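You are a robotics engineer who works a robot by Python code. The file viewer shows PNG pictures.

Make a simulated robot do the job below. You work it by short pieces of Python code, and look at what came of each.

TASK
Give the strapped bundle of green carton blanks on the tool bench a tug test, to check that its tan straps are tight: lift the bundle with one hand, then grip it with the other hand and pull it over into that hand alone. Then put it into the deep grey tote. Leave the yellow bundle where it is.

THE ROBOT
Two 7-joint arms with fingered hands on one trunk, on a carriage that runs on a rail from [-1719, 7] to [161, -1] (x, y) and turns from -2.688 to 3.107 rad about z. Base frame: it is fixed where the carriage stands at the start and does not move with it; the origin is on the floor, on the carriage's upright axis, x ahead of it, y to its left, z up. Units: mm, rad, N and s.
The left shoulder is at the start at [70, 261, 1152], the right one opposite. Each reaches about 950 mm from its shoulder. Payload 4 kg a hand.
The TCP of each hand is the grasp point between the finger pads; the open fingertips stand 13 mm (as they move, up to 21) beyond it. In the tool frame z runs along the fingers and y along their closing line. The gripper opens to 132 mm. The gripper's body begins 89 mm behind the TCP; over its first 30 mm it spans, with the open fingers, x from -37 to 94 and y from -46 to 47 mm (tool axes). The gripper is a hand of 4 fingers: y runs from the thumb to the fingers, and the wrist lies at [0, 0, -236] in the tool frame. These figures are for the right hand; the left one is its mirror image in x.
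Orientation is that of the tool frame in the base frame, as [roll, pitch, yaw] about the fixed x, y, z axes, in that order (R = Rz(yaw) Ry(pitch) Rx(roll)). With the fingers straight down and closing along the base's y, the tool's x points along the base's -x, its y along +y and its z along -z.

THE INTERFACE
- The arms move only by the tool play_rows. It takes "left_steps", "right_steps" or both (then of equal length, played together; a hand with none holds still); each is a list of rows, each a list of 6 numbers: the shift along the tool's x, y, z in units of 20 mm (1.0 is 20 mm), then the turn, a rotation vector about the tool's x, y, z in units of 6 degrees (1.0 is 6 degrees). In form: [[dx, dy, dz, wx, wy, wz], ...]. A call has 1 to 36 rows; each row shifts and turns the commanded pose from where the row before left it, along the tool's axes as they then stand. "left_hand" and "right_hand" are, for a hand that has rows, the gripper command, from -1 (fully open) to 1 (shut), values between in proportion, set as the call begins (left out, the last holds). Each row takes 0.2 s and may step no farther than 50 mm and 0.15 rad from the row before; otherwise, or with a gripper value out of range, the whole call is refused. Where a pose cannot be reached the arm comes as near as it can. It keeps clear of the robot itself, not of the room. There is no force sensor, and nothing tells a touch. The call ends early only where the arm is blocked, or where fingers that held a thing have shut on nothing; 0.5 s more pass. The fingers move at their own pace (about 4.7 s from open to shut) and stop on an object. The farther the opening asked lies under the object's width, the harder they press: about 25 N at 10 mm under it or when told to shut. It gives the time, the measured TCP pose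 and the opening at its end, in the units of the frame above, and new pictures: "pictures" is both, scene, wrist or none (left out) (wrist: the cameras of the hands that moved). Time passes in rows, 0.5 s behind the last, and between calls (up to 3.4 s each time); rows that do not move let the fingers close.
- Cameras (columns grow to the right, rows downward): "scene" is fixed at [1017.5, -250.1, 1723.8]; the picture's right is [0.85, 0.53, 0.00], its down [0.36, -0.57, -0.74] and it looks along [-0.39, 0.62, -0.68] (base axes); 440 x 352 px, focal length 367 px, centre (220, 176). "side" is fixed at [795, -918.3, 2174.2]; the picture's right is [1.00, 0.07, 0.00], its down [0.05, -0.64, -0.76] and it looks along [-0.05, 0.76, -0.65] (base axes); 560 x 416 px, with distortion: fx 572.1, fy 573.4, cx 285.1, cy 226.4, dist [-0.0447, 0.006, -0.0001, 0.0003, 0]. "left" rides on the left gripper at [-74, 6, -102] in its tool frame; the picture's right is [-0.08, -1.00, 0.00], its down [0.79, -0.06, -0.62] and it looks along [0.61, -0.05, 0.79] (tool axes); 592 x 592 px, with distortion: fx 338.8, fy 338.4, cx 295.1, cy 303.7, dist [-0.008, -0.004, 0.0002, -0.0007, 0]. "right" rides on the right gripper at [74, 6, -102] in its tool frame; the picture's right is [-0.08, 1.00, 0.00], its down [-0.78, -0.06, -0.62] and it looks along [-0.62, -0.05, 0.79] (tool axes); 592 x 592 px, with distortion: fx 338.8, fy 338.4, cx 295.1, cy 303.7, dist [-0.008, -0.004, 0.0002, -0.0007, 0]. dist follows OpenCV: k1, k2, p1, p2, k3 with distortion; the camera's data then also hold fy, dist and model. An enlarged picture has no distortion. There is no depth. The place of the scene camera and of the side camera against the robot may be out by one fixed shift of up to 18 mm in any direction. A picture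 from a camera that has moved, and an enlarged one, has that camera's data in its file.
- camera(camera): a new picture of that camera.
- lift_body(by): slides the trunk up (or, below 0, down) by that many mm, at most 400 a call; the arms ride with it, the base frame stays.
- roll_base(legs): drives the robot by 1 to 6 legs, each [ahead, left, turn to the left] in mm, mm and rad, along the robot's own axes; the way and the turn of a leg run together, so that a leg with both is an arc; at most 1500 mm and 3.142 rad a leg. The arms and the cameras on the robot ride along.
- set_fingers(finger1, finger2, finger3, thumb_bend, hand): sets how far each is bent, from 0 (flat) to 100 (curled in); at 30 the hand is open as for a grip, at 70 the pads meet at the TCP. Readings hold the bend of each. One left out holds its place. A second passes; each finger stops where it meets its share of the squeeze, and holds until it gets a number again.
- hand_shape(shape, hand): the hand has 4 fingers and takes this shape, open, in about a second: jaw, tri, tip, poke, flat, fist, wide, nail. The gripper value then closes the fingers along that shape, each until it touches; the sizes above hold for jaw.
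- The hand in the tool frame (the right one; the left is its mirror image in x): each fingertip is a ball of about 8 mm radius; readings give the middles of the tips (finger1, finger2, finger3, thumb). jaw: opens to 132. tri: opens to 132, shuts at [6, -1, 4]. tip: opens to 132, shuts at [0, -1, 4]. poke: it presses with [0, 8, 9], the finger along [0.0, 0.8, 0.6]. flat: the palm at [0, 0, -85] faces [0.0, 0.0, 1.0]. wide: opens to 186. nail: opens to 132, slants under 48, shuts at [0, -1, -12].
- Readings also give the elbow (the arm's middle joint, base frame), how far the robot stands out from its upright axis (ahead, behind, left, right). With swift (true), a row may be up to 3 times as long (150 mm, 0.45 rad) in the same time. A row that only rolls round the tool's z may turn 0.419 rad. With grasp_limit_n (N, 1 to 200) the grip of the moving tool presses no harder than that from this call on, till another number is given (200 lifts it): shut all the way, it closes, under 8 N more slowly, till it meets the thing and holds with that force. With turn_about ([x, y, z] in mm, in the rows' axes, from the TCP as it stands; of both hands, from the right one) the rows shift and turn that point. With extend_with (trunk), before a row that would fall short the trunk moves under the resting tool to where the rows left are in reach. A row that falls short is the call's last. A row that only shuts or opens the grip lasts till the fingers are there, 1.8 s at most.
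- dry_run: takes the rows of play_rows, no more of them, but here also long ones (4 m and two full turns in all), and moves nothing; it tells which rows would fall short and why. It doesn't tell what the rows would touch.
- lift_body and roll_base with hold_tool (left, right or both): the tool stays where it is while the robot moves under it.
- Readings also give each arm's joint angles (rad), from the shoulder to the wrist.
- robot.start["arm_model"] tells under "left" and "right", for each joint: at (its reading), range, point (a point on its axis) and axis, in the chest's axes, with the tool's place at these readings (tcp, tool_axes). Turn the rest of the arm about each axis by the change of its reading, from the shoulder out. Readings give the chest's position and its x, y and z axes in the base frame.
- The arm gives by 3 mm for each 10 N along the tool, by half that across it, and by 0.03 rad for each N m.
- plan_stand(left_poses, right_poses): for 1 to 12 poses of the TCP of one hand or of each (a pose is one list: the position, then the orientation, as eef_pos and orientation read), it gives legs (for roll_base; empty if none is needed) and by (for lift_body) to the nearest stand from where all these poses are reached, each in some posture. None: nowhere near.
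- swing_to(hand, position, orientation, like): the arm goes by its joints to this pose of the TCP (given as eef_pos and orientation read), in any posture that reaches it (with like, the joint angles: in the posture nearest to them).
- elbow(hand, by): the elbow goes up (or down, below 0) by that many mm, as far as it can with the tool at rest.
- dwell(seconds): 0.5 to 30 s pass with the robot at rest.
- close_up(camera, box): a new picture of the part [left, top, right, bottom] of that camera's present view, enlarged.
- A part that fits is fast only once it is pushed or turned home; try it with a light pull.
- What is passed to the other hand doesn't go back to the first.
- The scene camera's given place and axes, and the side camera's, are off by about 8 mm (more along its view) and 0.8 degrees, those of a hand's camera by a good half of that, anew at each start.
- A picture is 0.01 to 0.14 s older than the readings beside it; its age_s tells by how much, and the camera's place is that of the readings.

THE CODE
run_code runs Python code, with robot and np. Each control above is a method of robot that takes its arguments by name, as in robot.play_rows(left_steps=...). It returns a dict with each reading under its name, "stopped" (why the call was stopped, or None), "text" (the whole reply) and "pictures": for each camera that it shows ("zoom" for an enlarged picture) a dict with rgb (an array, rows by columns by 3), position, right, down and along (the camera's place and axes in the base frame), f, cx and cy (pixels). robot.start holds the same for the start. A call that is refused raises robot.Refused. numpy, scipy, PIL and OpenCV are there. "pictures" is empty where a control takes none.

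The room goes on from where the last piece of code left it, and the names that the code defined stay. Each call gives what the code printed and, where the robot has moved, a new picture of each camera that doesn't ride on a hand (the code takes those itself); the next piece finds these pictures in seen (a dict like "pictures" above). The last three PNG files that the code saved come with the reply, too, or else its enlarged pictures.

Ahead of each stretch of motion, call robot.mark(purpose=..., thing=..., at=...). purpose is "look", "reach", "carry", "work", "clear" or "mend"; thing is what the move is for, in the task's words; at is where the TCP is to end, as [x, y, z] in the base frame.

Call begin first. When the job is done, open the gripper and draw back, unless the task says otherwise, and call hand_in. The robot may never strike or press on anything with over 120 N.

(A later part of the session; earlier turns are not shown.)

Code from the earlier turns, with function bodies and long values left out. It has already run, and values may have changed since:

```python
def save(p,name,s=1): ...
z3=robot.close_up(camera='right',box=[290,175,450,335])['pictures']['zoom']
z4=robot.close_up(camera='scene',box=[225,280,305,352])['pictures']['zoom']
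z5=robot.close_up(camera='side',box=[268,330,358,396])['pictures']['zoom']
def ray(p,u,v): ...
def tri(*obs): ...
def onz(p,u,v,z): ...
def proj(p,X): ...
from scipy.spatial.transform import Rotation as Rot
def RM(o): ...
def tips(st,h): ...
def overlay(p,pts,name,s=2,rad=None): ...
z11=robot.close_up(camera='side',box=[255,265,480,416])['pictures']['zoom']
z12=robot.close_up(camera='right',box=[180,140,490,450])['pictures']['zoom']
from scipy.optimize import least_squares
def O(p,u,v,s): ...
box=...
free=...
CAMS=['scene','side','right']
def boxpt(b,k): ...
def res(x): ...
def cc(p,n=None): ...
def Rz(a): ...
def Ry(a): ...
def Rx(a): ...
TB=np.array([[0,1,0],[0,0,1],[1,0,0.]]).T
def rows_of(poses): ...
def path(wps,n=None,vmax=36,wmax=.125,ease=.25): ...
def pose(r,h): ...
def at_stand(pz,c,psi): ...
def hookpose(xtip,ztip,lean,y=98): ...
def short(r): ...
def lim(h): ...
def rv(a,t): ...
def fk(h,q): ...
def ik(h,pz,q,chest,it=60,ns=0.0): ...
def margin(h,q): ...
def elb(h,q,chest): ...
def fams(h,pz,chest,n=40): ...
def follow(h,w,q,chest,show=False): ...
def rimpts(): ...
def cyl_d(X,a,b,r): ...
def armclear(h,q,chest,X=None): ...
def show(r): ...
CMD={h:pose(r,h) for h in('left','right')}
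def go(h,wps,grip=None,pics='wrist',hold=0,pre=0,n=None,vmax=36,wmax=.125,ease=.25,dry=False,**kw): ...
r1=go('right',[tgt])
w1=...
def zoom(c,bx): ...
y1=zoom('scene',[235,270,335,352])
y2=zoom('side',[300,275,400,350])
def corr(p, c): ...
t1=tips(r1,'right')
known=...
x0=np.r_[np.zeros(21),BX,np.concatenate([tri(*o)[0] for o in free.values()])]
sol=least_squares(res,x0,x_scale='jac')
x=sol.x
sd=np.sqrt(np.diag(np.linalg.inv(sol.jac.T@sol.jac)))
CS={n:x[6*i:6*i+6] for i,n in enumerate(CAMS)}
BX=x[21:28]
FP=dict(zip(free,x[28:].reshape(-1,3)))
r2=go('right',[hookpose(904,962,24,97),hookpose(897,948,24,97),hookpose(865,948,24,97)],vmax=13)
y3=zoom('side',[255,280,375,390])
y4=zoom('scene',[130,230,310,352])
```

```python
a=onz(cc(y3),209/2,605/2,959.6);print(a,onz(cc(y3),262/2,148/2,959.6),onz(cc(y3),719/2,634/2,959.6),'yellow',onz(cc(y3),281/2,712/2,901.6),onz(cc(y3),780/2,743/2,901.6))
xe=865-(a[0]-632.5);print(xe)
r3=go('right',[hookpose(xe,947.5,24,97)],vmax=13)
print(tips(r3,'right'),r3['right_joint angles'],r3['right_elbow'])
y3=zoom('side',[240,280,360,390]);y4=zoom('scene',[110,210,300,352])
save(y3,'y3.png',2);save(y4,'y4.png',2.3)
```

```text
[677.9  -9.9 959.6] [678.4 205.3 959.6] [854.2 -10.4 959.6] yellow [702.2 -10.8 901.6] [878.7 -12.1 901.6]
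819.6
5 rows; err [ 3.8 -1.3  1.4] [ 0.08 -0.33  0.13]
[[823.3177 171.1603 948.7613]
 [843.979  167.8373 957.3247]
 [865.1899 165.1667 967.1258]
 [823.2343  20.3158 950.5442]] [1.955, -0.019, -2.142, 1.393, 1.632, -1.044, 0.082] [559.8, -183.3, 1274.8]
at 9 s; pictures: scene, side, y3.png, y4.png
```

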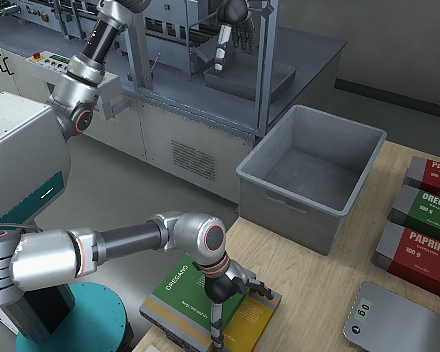

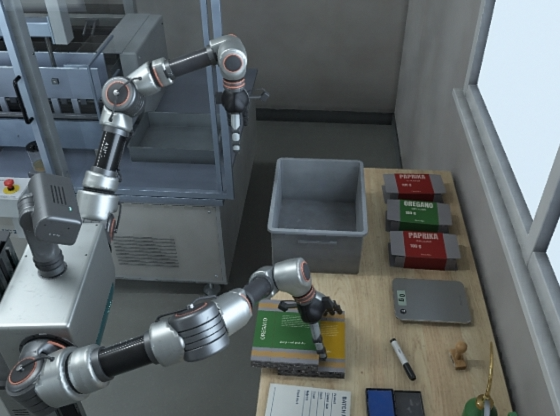

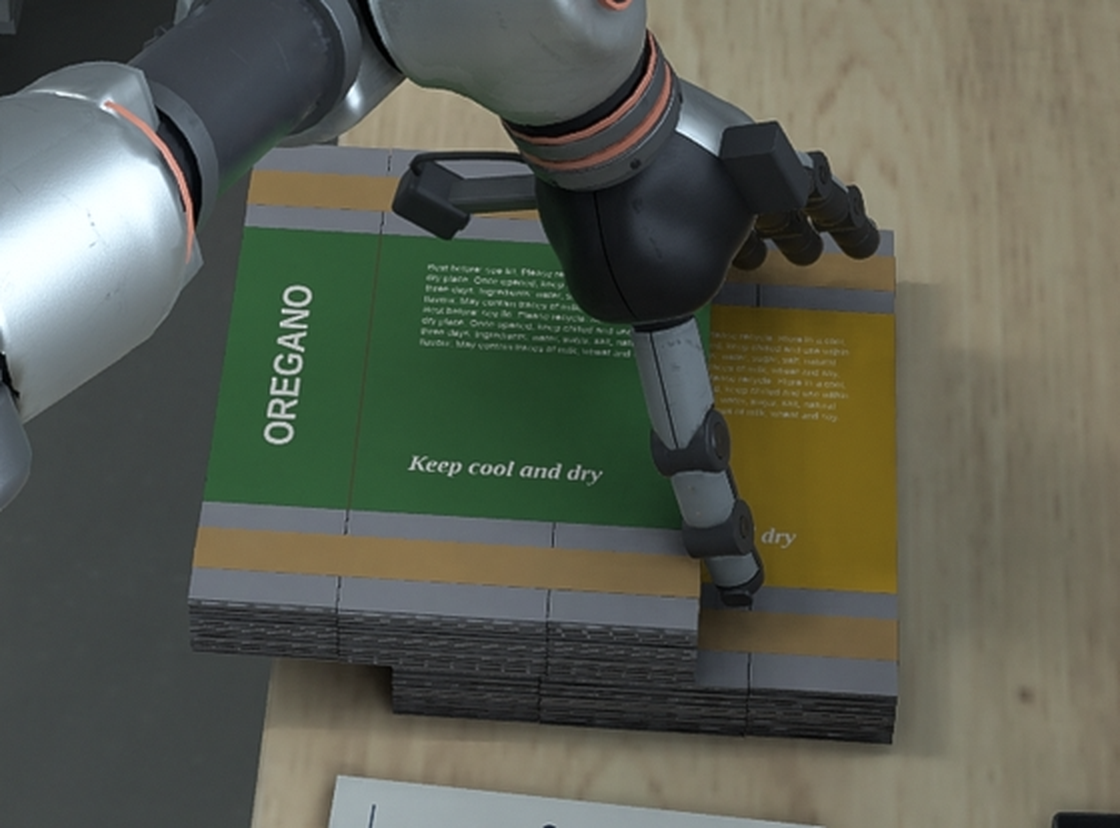

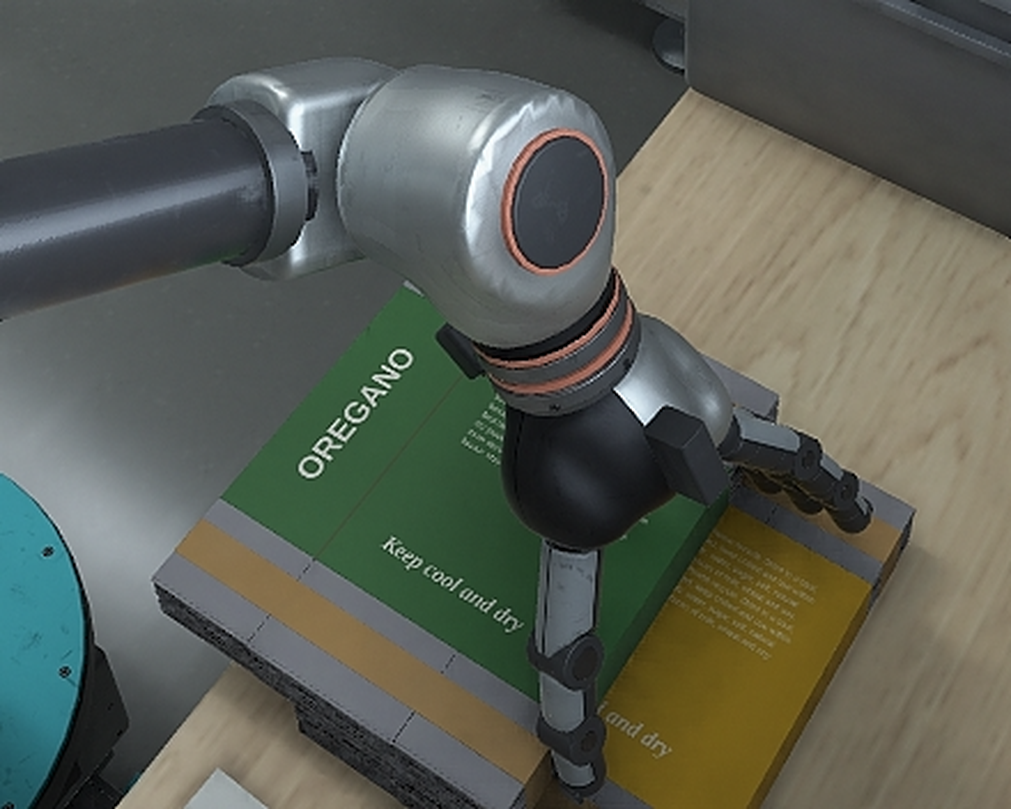

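```python
a=onz(cc(y3),189/2,597/2,959.6);d=onz(cc(y3),698/2,628/2,959.6);print(a,d,onz(cc(y3),244/2,226/2,959.6),onz(cc(y4),152/2.3,579/2.3,959.6),'yellow',onz(cc(y3),394/2,713/2,901.6),onz(cc(y3),891/2,743/2,901.6))
def handpts(h,w):
    y=w/2+9;m=1 if h=='right' else -1;P=[]
    pip=48+10*(w-46)/86 if w>46 else 48
    for xx,s in[(23,1),(0,1),(-23,1),(0,-1)]:
        for (a,b) in[((y,8),(y,-15)),((y,-15),(pip,-46)),((pip,-46),(30,-95))]:
            for t in np.linspace(0,1,5):P.append([xx,s*(a[0]+t*(b[0]-a[0])),a[1]+t*(b[1]-a[1]),11])
    P+=[[0,0,-125,48],[m*82,6,-110,22],[-m*45,0,-125,25],[0,0,-180,35],[0,0,-236,60]]
    return np.array(P,float)
def boxclear(pz,HP,cen,half,Rb=np.eye(3)):
    X=(pz[0]+HP[:,:3]@pz[1].T-cen)@Rb;q=np.abs(X)-half
    return (np.linalg.norm(np.maximum(q,0),axis=1)+np.minimum(q.max(1),0)-HP[:,3]).min()
GY=Rz(20)@TB;g=np.array([672,88,945.]);pre=g-82*GY[:,2]
wp=[hookpose(828,966,24,97),(np.array([790,92,1040.]),Rot.from_matrix(hookpose(0,0,24)[1]).as_matrix()@Rot.from_rotvec(.25*Rot.from_matrix(hookpose(0,0,24)[1].T@GY).as_rotvec()).as_matrix()),
 (np.array([640,70,1030.]),hookpose(0,0,24)[1]@Rot.from_rotvec(.72*Rot.from_matrix(hookpose(0,0,24)[1].T@GY).as_rotvec()).as_matrix()),(pre+[0,0,25],hookpose(0,0,24)[1]@Rot.from_rotvec(.94*Rot.from_matrix(hookpose(0,0,24)[1].T@GY).as_rotvec()).as_matrix()),(pre,GY)]
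ps=path([CMD['right']]+wp)
for i,pz in enumerate(ps):
    HP=handpts('right',max(46,132-28*.2*i))
    print(i,pz[0].round(),round(boxclear(pz,HP,np.array([721.5,97,945]),np.array([88,108,14.5]))),round(boxclear(pz,HP,np.array([957,100,881]),np.array([300,800,20]))))
go('right',wp+[(g,GY)],dry=True,vmax=42)
```

```text
[631.4  -9.4 959.6] [808.  -10.7 959.6] [632.2 162.2 959.6] [631.4 -10.9 959.6] yellow [702.2 -11.  901.6] [877.8 -11.9 901.6]
0 [828.  96. 956.] -6 32
1 [830.  96. 959.] -4 35
2 [835.  96. 969.] 4 44
3 [835.  96. 986.] 12 62
4 [ 828.   95. 1006.] 22 78
5 [ 816.   94. 1024.] 33 91
6 [ 801.   93. 1036.] 40 99
7 [ 788.   92. 1040.] 39 98
8 [ 771.   90. 1040.] 36 94
9 [ 750.   87. 1039.] 32 91
10 [ 725.   84. 1038.] 30 88
11 [ 699.   80. 1037.] 28 86
12 [ 673.   76. 1034.] 26 84
13 [ 649.   72. 1031.] 24 83
14 [ 629.   68. 1025.] 19 81
15 [ 611.   64. 1008.] 13 74
16 [599.  61. 987.] 19 65
17 [595.  60. 970.] 21 56
18 [595.  60. 957.] 21 49
19 [595.  60. 948.] 20 46
20 [595.  60. 945.] 18 45
DRY 22 every row is in reach
right fingertips at the last pose, as now bent (base frame): [[671.0, 111.0, 1018.0], [679.0, 89.0, 1019.0], [687.0, 67.0, 1019.0], [677.0, 88.0, 869.0]]
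at 9 s; pictures: scene, side
```

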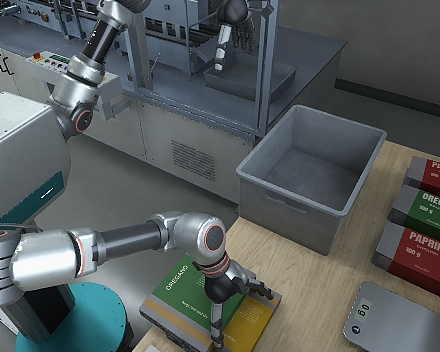

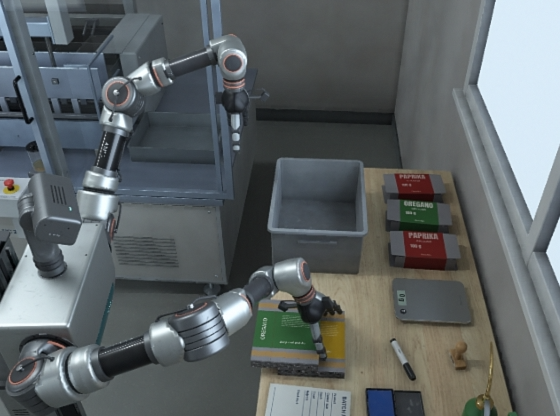

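```python
g=np.array([671,88,945.]);pre=g-82*GY[:,2]
wp[1]=(wp[1][0]+[0,0,5],wp[1][1]);wp[2]=(wp[2][0]+[-6,0,10],wp[2][1]);wp[3]=(pre+[0,0,30],wp[3][1]);wp[4]=(pre,GY)
robot.mark(purpose='reach',thing='bundle of green carton blanks',at=[float(v) for v in g])
r4=go('right',wp,grip=0.30)
show(r4)
y3=zoom('side',[190,290,320,390]);y4=zoom('scene',[80,220,230,340])
overlay(cc(y3),tips(r4,'right'),'y3.png',2,8);overlay(cc(y4),tips(r4,'right'),'y4.png',2.3,8)
w4=r4['pictures']['right'];w4['cam']='right';save(w4,'w.png',1.6)
```

```text
20 rows; err [ 2.6 -0.3 -0.7] [-0.27 -0.09  0.01]
t 13.7 stopped None
   left_eef_pos [546.5, 516.6, 1315.7]
   left_orientation [-3.14, 0.002, -3.04]
   left_grip_width 131.9
   left_bend [30.0, 30.0, 30.0, 30.0]
   left_fingertips [[-22.7, 74.3, 5.3], [0.3, 74.3, 4.7], [22.4, 73.7, 4.2], [-0.6, -76.1, 3.8]]
   left_joint angles [-0.223, 2.464, 0.276, 1.119, -0.744, 1.866, -1.656]
   left_elbow [236.7, 500.2, 1432.6]
   right_eef_pos [596.5, 59.7, 944.3]
   right_orientation [1.571, 0.005, 1.92]
   right_grip_width 46.1
   right_bend [56.0, 56.0, 56.0, 56.0]
   right_fingertips [[23.0, 30.5, 5.3], [0.1, 31.1, 5.4], [-22.8, 30.4, 5.1], [0.5, -32.4, 4.4]]
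   right_joint angles [1.206, 0.276, -2.187, 2.187, -0.63, -1.883, 1.894]
   right_elbow [556.7, -298.4, 1004.0]
   right joints allow a turn about the tool's z of [2.269, -5.061]
   trunk travel left (down, up) [-629.0, 311.0]
   robot x, y, heading [118.5, 0.9, 0.103]
   chest position [119.7, -0.3, 1152.3]
y3.png [593.6  83.3 974.7] 441.2 309.1 24.3
y3.png [601.5  61.8 975.4] 456.6 359.9 24.5
y3.png [609.   40.2 974.8] 471.4 414.7 24.8
y3.png [600.5  61.5 911.9] 463.7 483.4 23.9
y4.png [593.6  83.3 974.7] 488.0 309.6 22.8
y4.png [601.5  61.8 975.4] 464.8 364.1 23.2
y4.png [609.   40.2 974.8] 440.1 422.6 23.7
y4.png [600.5  61.5 911.9] 486.3 461.2 22.1
at 14 s; pictures: scene, side, y3.png, y4.png, w.png
```

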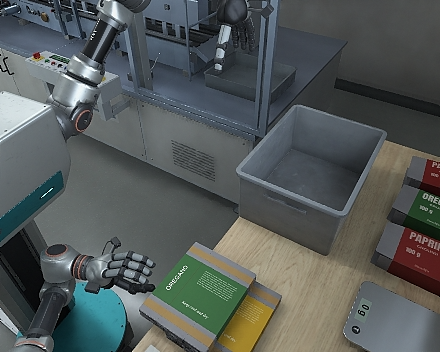

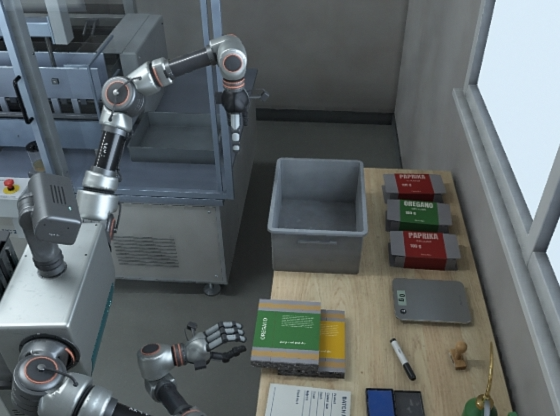

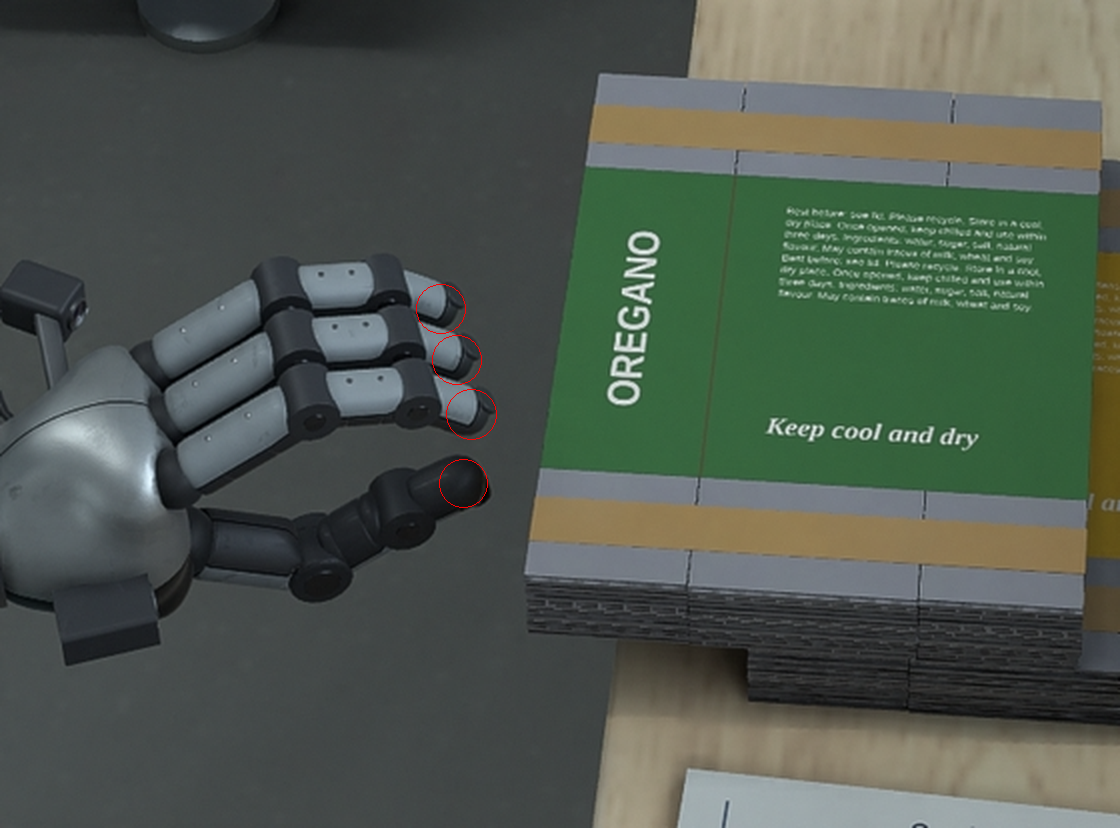

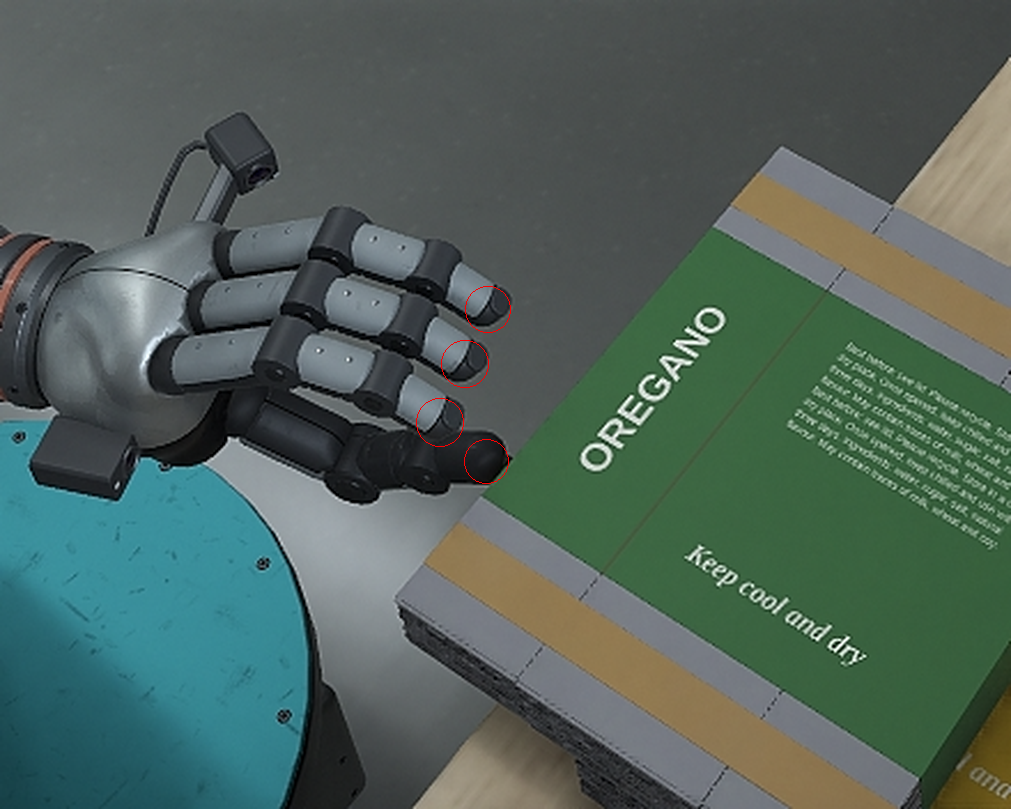

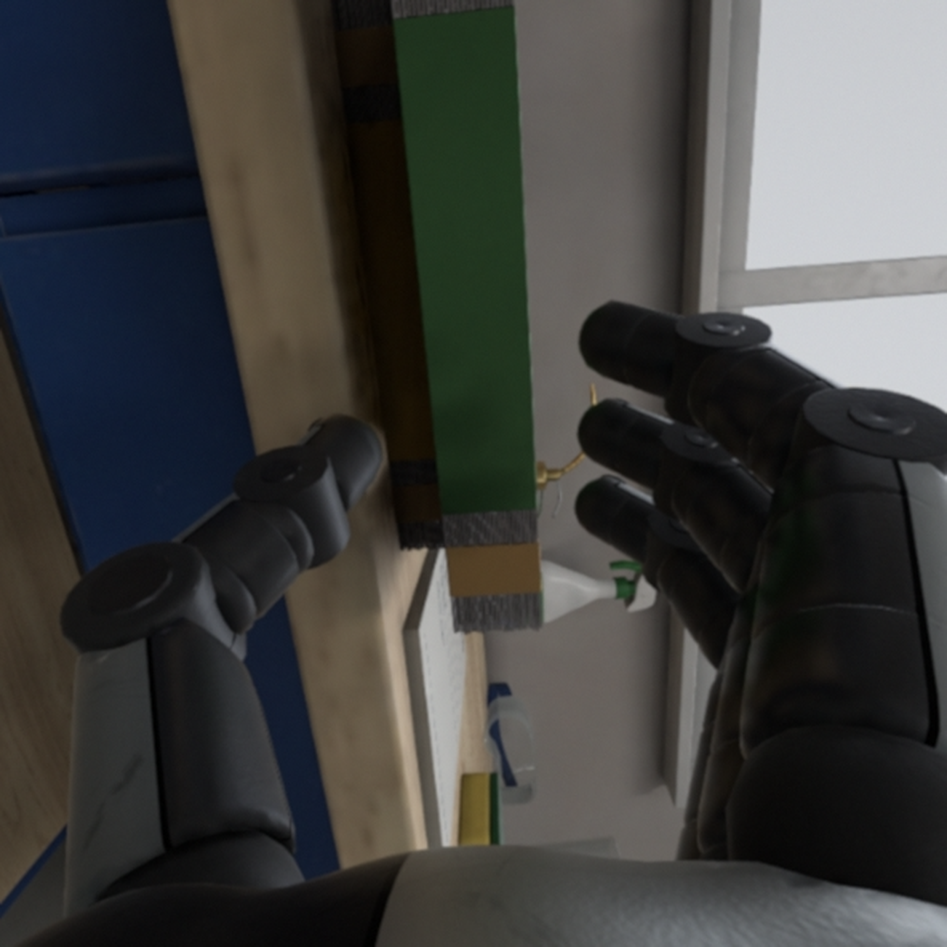

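```python
p4,R4=pose(r4,'right')
for n,a,b in [('th pip',(326,580),(347,488)),('th dip',(409,529),(428,481)),('f3 pip',(316,421),(275,374)),('f3 dip',(420,411),(374,404))]:
    X,e=tri((cc(y3),a[0]/2,a[1]/2),(cc(y4),b[0]/2.3,b[1]/2.3));print(n,(R4.T@(X-p4)).round(1),e)
def onplane(p,u,v,P0,n):
    o,d=ray(p,u,v);return o+d*((np.array(P0)-o)@n)/(d@n)
for n,a,xx in [('th dip',(280,472),11),('th pip',(131,588),13),('f1 dip',(724,326),32),('f1 pip',(880,416),34),('dip out',(235,490),10),('nail',(308,436),3)]:
    X=onplane(cc(w4),a[0]/1.6,a[1]/1.6,p4+xx*R4[:,0],R4[:,0]);print(n,(R4.T@(X-p4)).round(1))
for a in[(393,19),(514,7),(441,513),(535,510),(455,631),(542,629)]:print(onplane(cc(w4),a[0]/1.6,a[1]/1.6,[631.7,0,0],np.array([1,0,0])).round(1))
for a in[(330,0),(378,420),(402,547)]:print(onplane(cc(w4),a[0]/1.6,a[1]/1.6,[702.5,0,0],np.array([1,0,0])).round(1))
for a in[(375,600),(410,830)]:print('bench edge',onplane(cc(w4),a[0]/1.6,a[1]/1.6,[657,0,0],np.array([1,0,0])).round(1))
print(onz(cc(y3),525/2,574/2,959.6),onz(cc(y3),599/2,73/2,959.6),onz(cc(y3),1102/2,101/2,959.6),onz(cc(y3),1084/2,607/2,959.6),onz(cc(y3),605/2,740/2,901))
```

```text
th pip [-12.7 -48.3 -46.6] [0.5, 0.5]
th dip [ -7.2 -40.1 -16.2] [0.3, 0.3]
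f3 pip [-31.3  55.3 -45.9] [0.3, 0.3]
f3 dip [-30.6  47.6 -12.5] [0.2, 0.2]
th dip [ 11.  -38.6 -19. ]
th pip [ 13.  -52.3 -50.1]
f1 dip [ 32.   45.3 -14.2]
f1 pip [ 34.   50.9 -49.1]
dip out [ 10.  -46.9 -22.6]
nail [  3.  -41.8   7.3]
[631.7 160.6 930.1]
[631.7 160.4 959.5]
[631.7  31.8 929.8]
[631.7  30.9 959.1]
[631.7 -10.8 930.5]
[631.7 -11.6 959.7]
[702.5 199.6 900. ]
[702.5  50.  897.9]
[702.5  -9.9 901.4]
bench edge [657.  -11.5 897.9]
bench edge [ 657.  -129.   898.4]
[631.7  -9.7 959.6] [632.6 205.9 959.6] [809.2 204.2 959.6] [808.3 -10.6 959.6] [657.1 -28.7 901. ]
at 14 s; pictures: none, as the robot has not moved
```

```python
CMD['right']=(p4,CMD['right'][1])
g=np.array([670,89,947.3])
r5=go('right',[(p4+[16,6,3],GY),(g,GY)],grip=0.41,vmax=15)
show(r5);print(tips(r5,'right'))
w5=r5['pictures']['right'];w5['cam']='right';save(w5,'w.png',1.6)
y3=zoom('side',[215,290,345,390]);save(y3,'y3.png',2)
```

```text
8 rows; err [1.2 0.4 0.9] [-0.29 -0.03  0.01]
t 15.8 stopped None
   left_eef_pos [546.4, 516.6, 1315.7]
   left_orientation [-3.14, 0.002, -3.04]
   left_grip_width 131.9
   left_bend [30.0, 30.0, 30.0, 30.0]
   left_fingertips [[-22.7, 74.3, 5.3], [0.3, 74.3, 4.7], [22.4, 73.7, 4.2], [-0.6, -76.1, 3.8]]
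   left_joint angles [-0.223, 2.464, 0.276, 1.119, -0.744, 1.866, -1.656]
   left_elbow [234.3, 501.6, 1435.4]
   right_eef_pos [671.2, 89.4, 948.2]
   right_orientation [1.572, 0.005, 1.92]
   right_grip_width 38.1
   right_bend [58.0, 58.0, 58.0, 58.0]
   right_fingertips [[22.6, 25.8, 6.3], [-0.2, 26.7, 6.0], [-23.2, 26.7, 5.8], [-0.3, -29.1, 3.4]]
   right_joint angles [1.178, 0.311, -2.004, 2.005, -0.581, -1.62, 1.864]
   right_elbow [553.2, -306.2, 1002.0]
   right joints allow a turn about the tool's z of [2.094, -5.411]
   trunk travel left (down, up) [-629.0, 311.0]
   robot x, y, heading [118.5, 0.9, 0.103]
   chest position [119.6, -0.2, 1152.2]
[[669.3723 112.9231 973.8791]
 [676.8908  91.4014 974.8934]
 [684.5722  69.7214 975.0087]
 [674.5143  90.1327 919.0978]]
at 16 s; pictures: scene, side, w.png, y3.png
```

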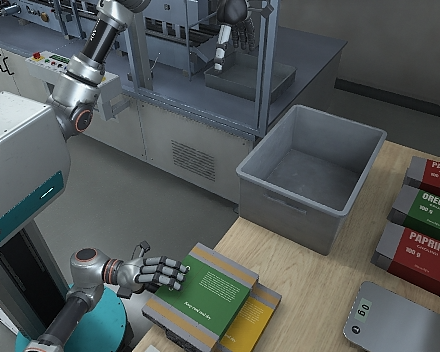

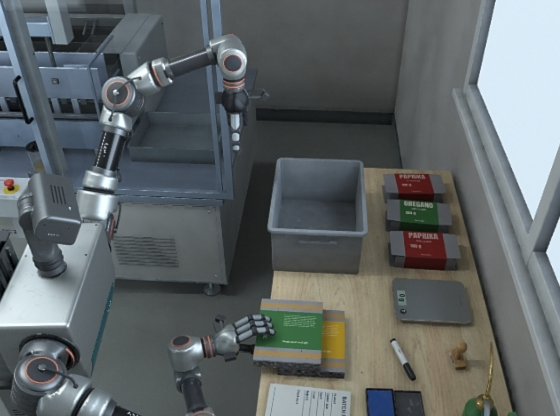

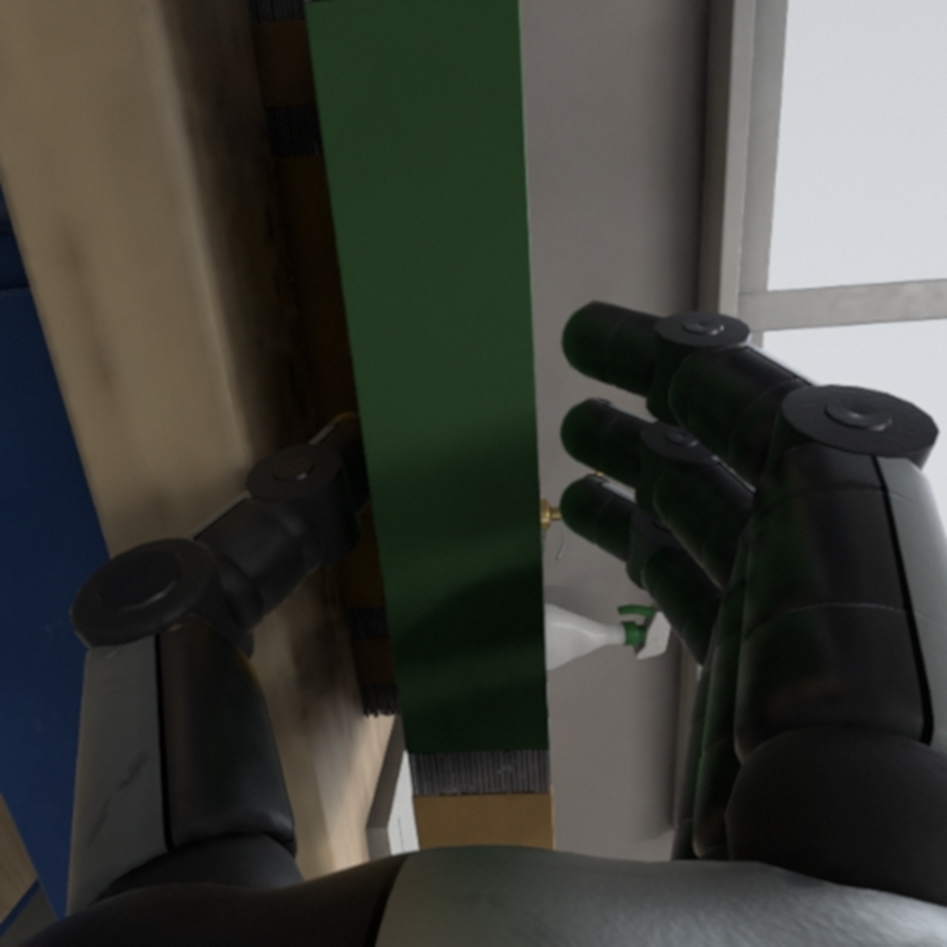

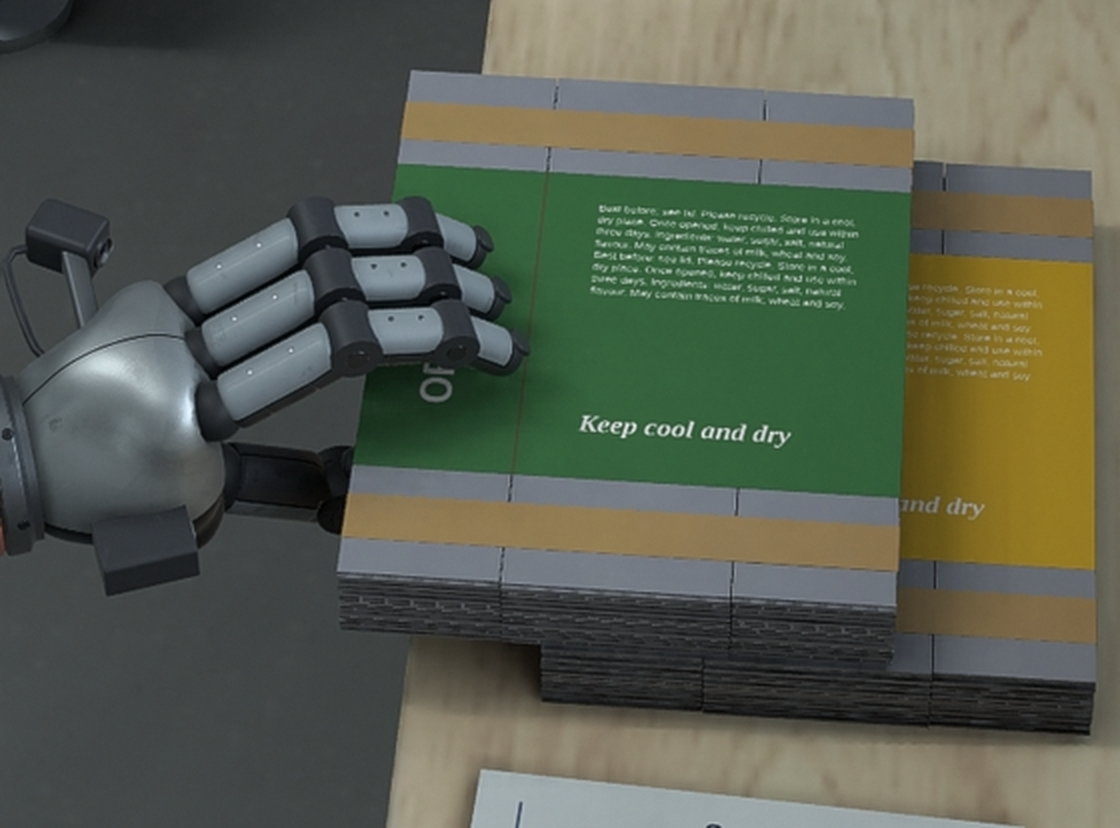

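```python
print(onz(cc(y3),337/2,571/2,959.6),onz(cc(y3),411/2,70/2,959.6),onz(cc(y3),914/2,99/2,959.6),onz(cc(y3),896/2,606/2,959.6),'yellow',onz(cc(y3),543/2,701/2,901.6),onz(cc(y3),1089/2,736/2,901.6))
r6=go('right',[(g+[0,0,-1.5],GY)],grip=1.0,n=2,hold=5)
show(r6);print(tips(r6,'right'))
w6=r6['pictures']['right'];w6['cam']='right';save(w6,'w.png',1.6)
y3=zoom('side',[215,290,345,390]);save(y3,'y3.png',2)
```

```text
[637.4  -7.9 959.6] [638.9 207.8 959.6] [815.5 205.6 959.6] [814.   -9.6 959.6] yellow [702.2 -11.  901.6] [877.9 -12.7 901.6]
7 rows; err [0.8 1.2 2.1] [-0.27 -0.09  0.01]
t 18.1 stopped None
   left_eef_pos [546.9, 516.6, 1315.6]
   left_orientation [-3.14, 0.002, -3.04]
   left_grip_width 131.9
   left_bend [30.0, 30.0, 30.0, 30.0]
   left_fingertips [[-22.7, 74.3, 5.3], [0.3, 74.3, 4.7], [22.4, 73.7, 4.2], [-0.6, -76.1, 3.8]]
   left_joint angles [-0.223, 2.464, 0.276, 1.119, -0.744, 1.866, -1.656]
   left_elbow [234.3, 501.6, 1435.4]
   right_eef_pos [670.8, 90.2, 947.9]
   right_orientation [1.571, 0.005, 1.92]
   right_grip_width 25.7
   right_bend [64.0, 64.0, 64.0, 61.0]
   right_fingertips [[22.3, 19.2, 5.5], [0.2, 17.8, 5.0], [-23.2, 18.8, 4.6], [-0.4, -23.5, 3.3]]
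   right_joint angles [1.175, 0.309, -2.004, 2.002, -0.586, -1.621, 1.866]
   right_elbow [551.4, -307.4, 1000.4]
   right joints allow a turn about the tool's z of [2.094, -5.411]
   trunk travel left (down, up) [-629.0, 311.0]
   robot x, y, heading [118.5, 0.9, 0.103]
   chest position [120.0, -0.2, 1152.2]
[[668.309  113.1272 966.9871]
 [675.4028  92.1835 965.6978]
 [683.0316  70.064  966.8148]
 [674.0734  90.8412 924.4016]]
at 18 s; pictures: scene, side, w.png, y3.png
```

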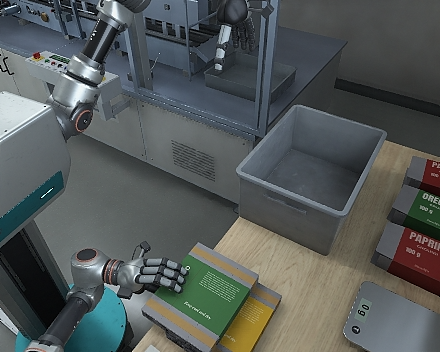

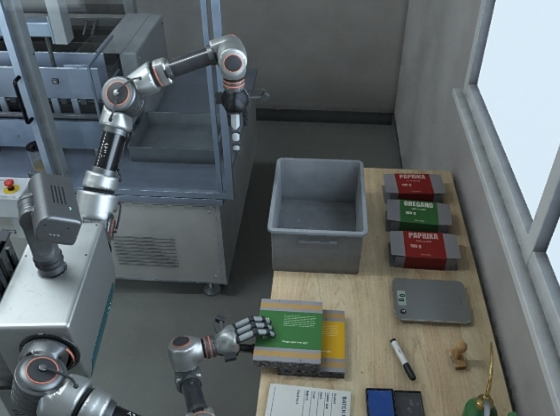

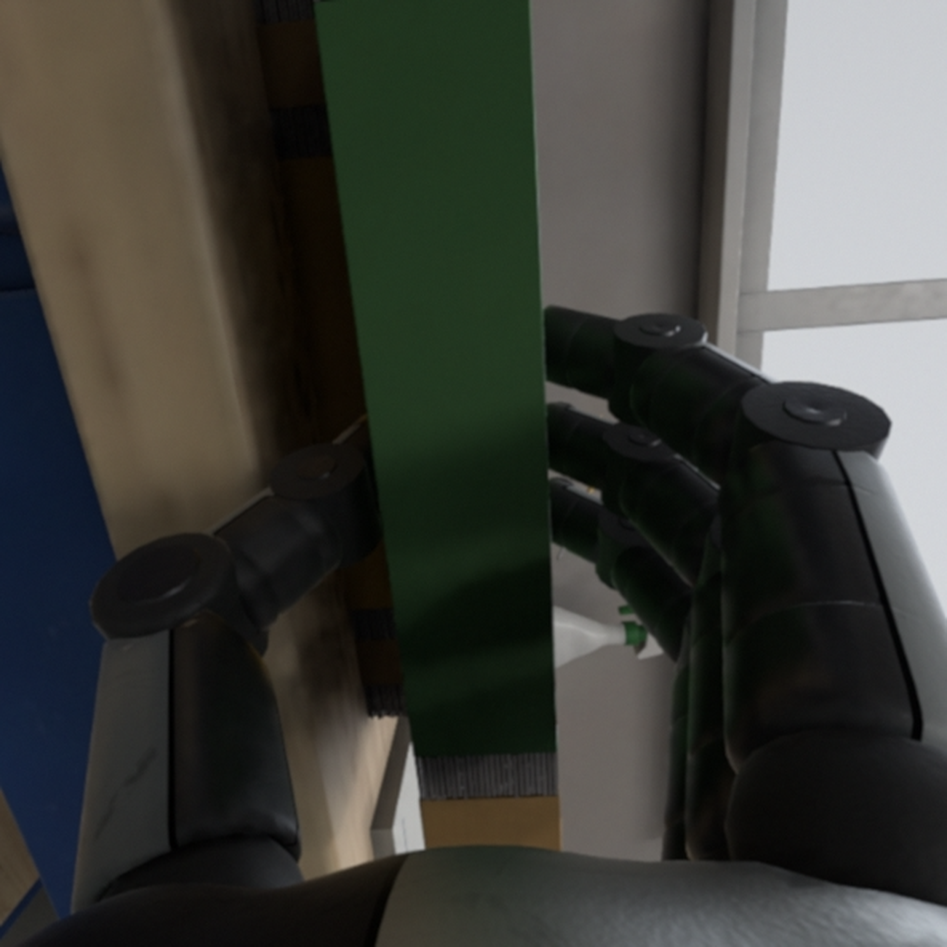

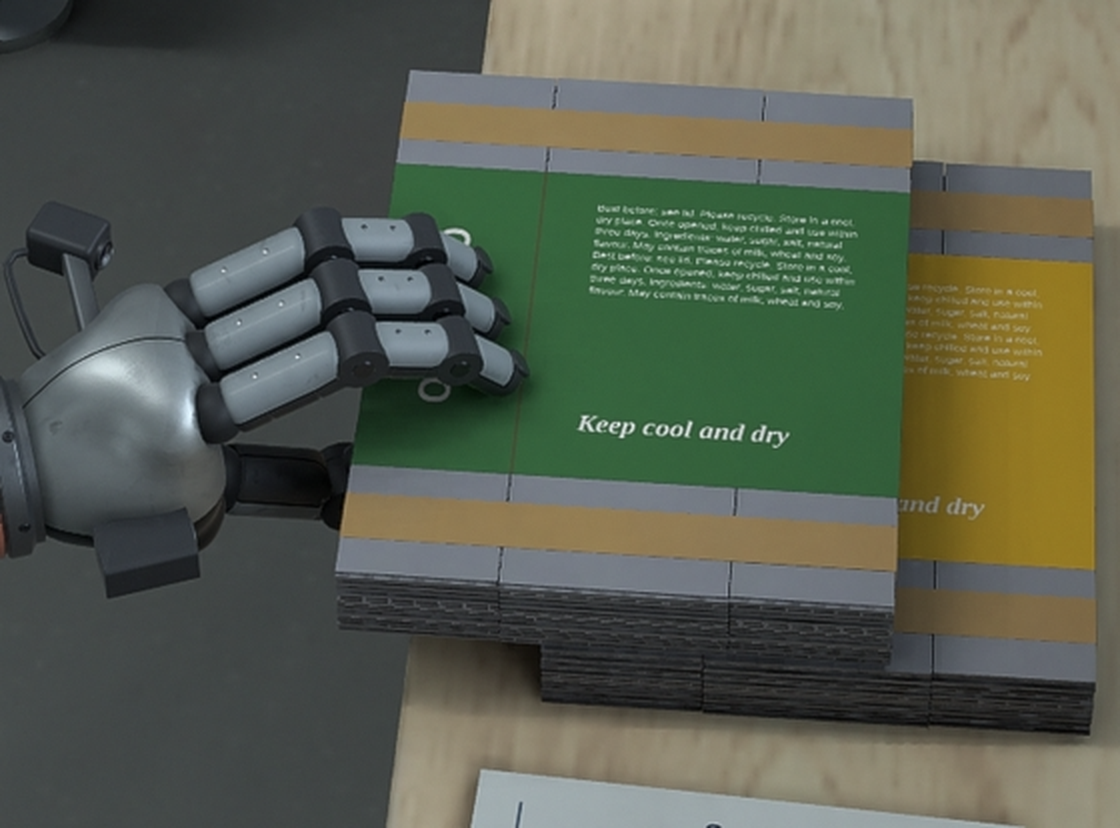

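```python
robot.mark(purpose='carry',thing='bundle of green carton blanks',at=[720.,20.,1120.])
r7=go('right',[(g+[3,0,30],GY)],vmax=8)
print(r7['right_eef_pos'],r7['right_grip_width'],r7['right_fingertips'],r7['stopped'])
w7=r7['pictures']['right'];w7['cam']='right';save(w7,'w.png',1.6)
y3=zoom('side',[215,285,345,385]);save(y3,'y3.png',2);y4=zoom('scene',[110,210,290,352]);save(y4,'y4.png',2.3)
```

```text
6 rows; err [-0.6  0.3  0.3] [-0.04 -0.06 -0.05]
[672.4, 89.3, 977.6] 26.2 [[23.1, 20.7, 5.9], [0.2, 19.7, 4.9], [-23.2, 18.8, 4.6], [-0.4, -23.5, 3.3]] None
at 20 s; pictures: scene, side, w.png, y3.png, y4.png
```

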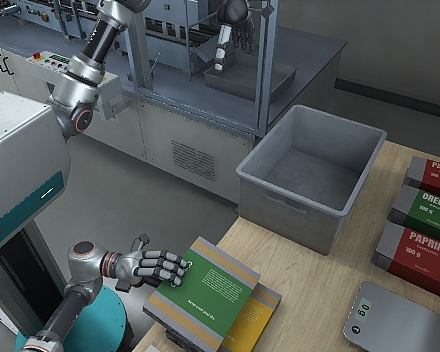

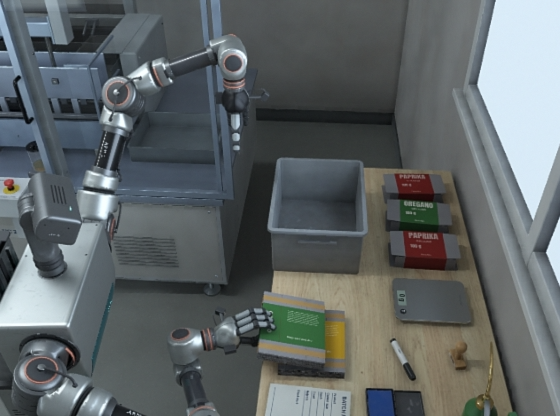

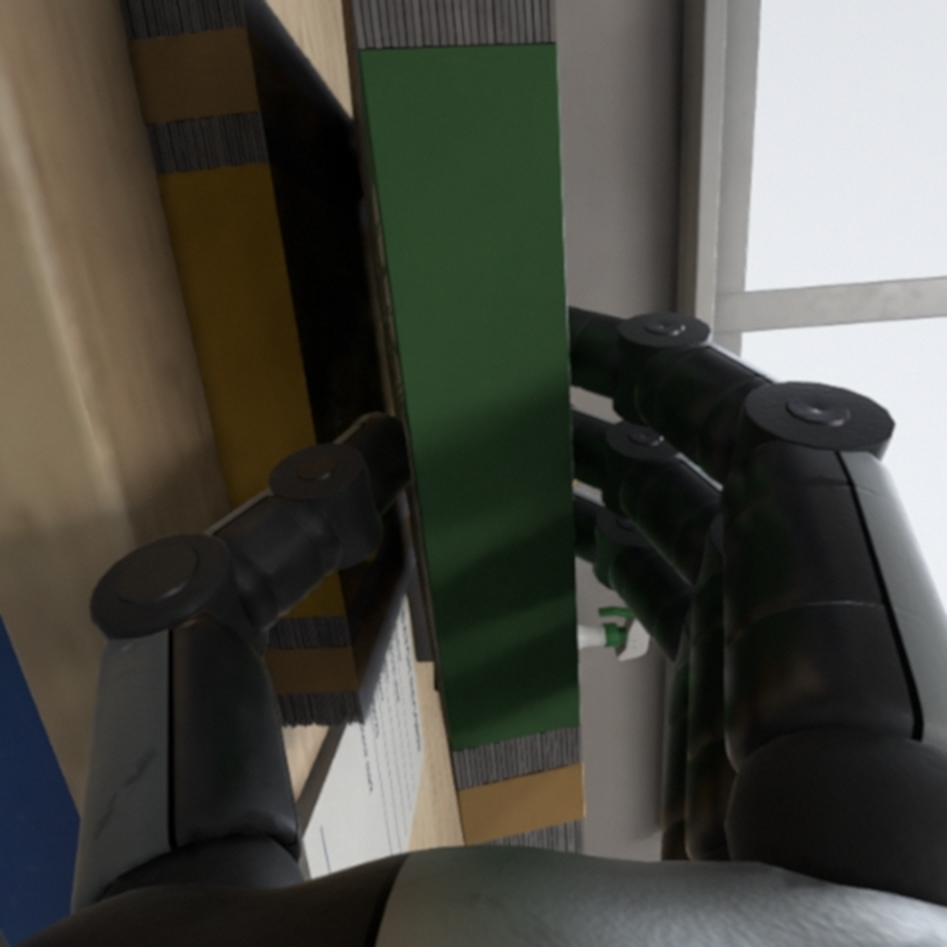

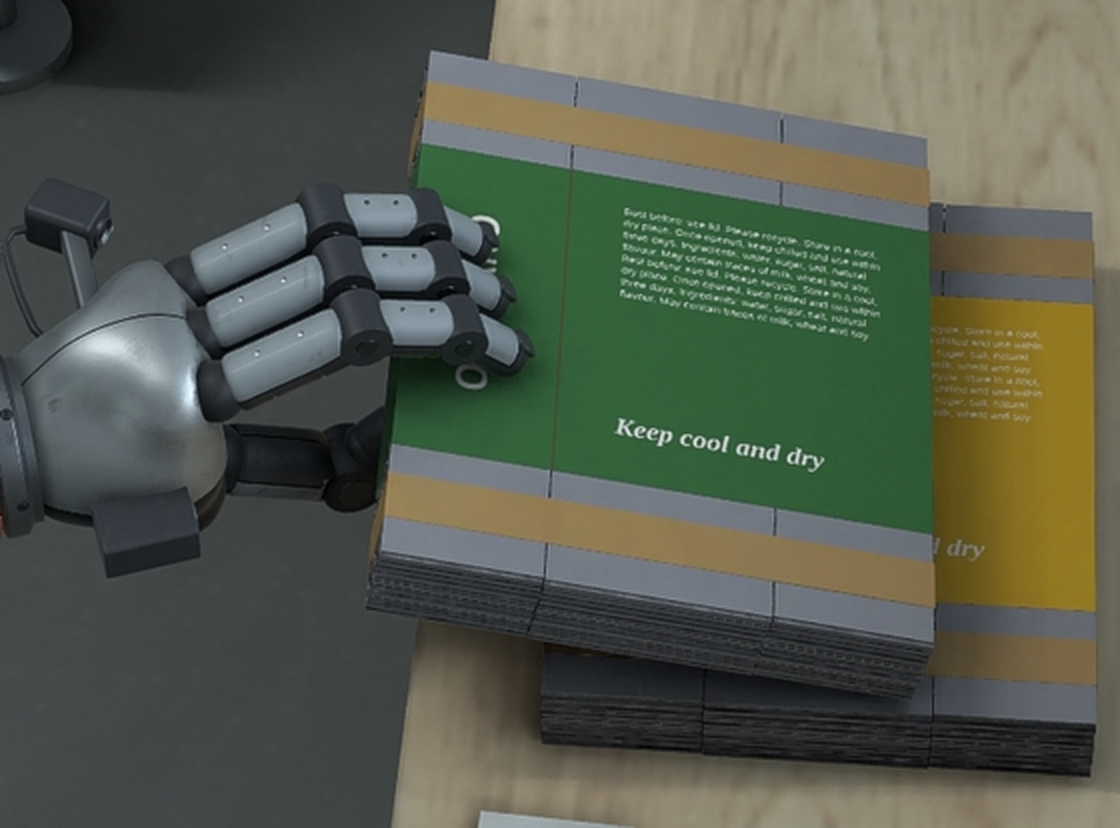

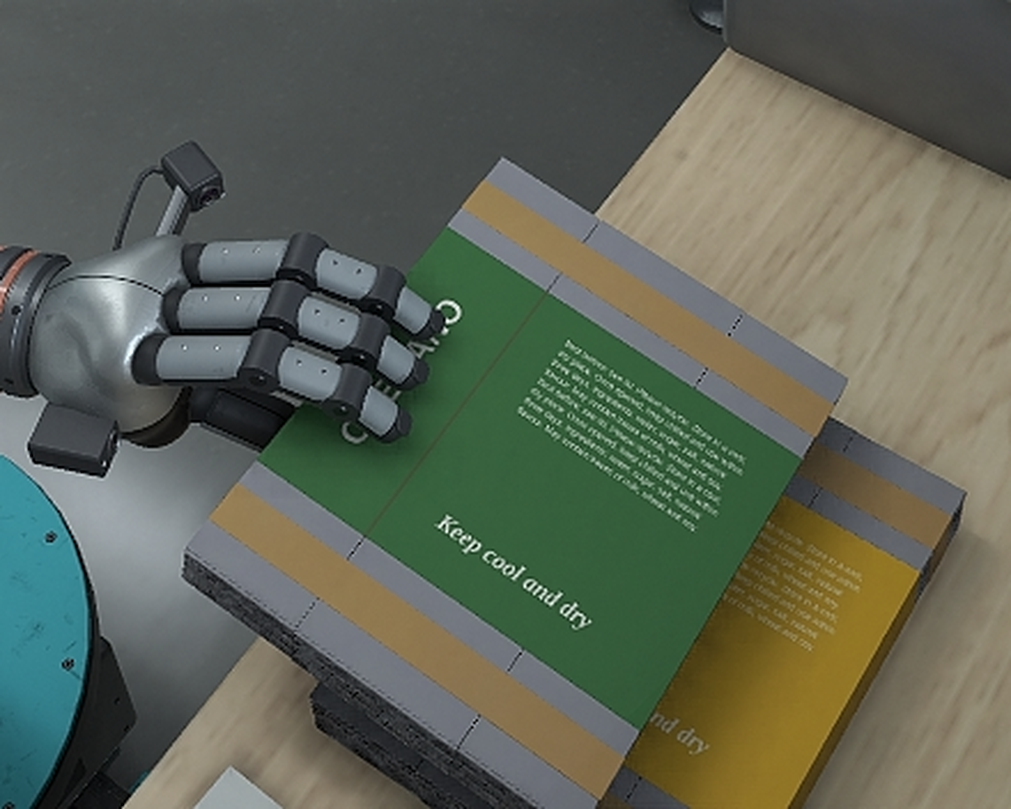

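```python
HW,HL,HT=88.2,108.,14.7
def bp(k):return np.array([(2*k[0]-1)*HW,(2*k[1]-1)*HL,(2*k[2]-1)*HT])
def fitbox(obs,p0,R0=np.eye(3)):
    def f(x):
        Rm=Rot.from_rotvec(x[3:]).as_matrix()@R0;r=[]
        for k,(p,u,v) in obs:
            q=cc(p);X=x[:3]+Rm@(bp(k) if isinstance(k,tuple) else np.array(k));dep=(X-q['position'])@q['along'];r.extend((proj(q,X)-[u,v])*dep/q['f'])
        return np.array(r)
    s=least_squares(f,np.r_[p0,0,0,0],x_scale='jac');Rm=Rot.from_rotvec(s.x[3:]).as_matrix()@R0
    print('cen',s.x[:3].round(1),'rpy',Rot.from_matrix(Rm).as_euler('xyz',degrees=True).round(1),'rms',np.sqrt((s.fun**2).mean()).round(2))
    print('bottom corners',[(s.x[:3]+Rm@bp((i,j,0))).round(1).tolist() for i in(0,1) for j in(0,1)])
    return s.x[:3],Rm
b7=fitbox([((0,0,1),O(y3,378,551,2)),((0,1,1),O(y3,431,51,2)),((1,1,1),O(y3,927,139,2)),((1,0,1),O(y3,935,643,2)),((0,0,0),O(y3,366,607,2)),((1,0,0),O(y3,912,698,2)),
 ((0,0,1),O(y4,185,549,2.3)),((0,1,1),O(y4,502,156,2.3)),((1,1,1),O(y4,848,379,2.3)),
 ([-HW,64.8,-HT],O(w7,359,49,1.6)),([-HW,64.8,HT],O(w7,556,42,1.6)),([-HW,-64.8,-HT],O(w7,452,751,1.6)),([-HW,-64.8,HT],O(w7,579,727,1.6))],[735,98,965])
print((tips(r7,'right')-b7[0])@b7[1])
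```

```text
cen [733.6  96.5 964.3] rpy [-0.7 11.7  1.4] rms 0.59
bottom corners [[647.2, -13.8, 969.1], [641.3, 202.1, 966.4], [819.9, -9.6, 933.4], [814.0, 206.3, 930.7]]
[[-68.6813  17.8449  20.7102]
 [-62.2801  -4.1876  20.7542]
 [-55.094  -26.475   21.0604]
 [-54.7864  -4.7524 -21.8215]]
at 20 s; pictures: none, as the robot has not moved
```

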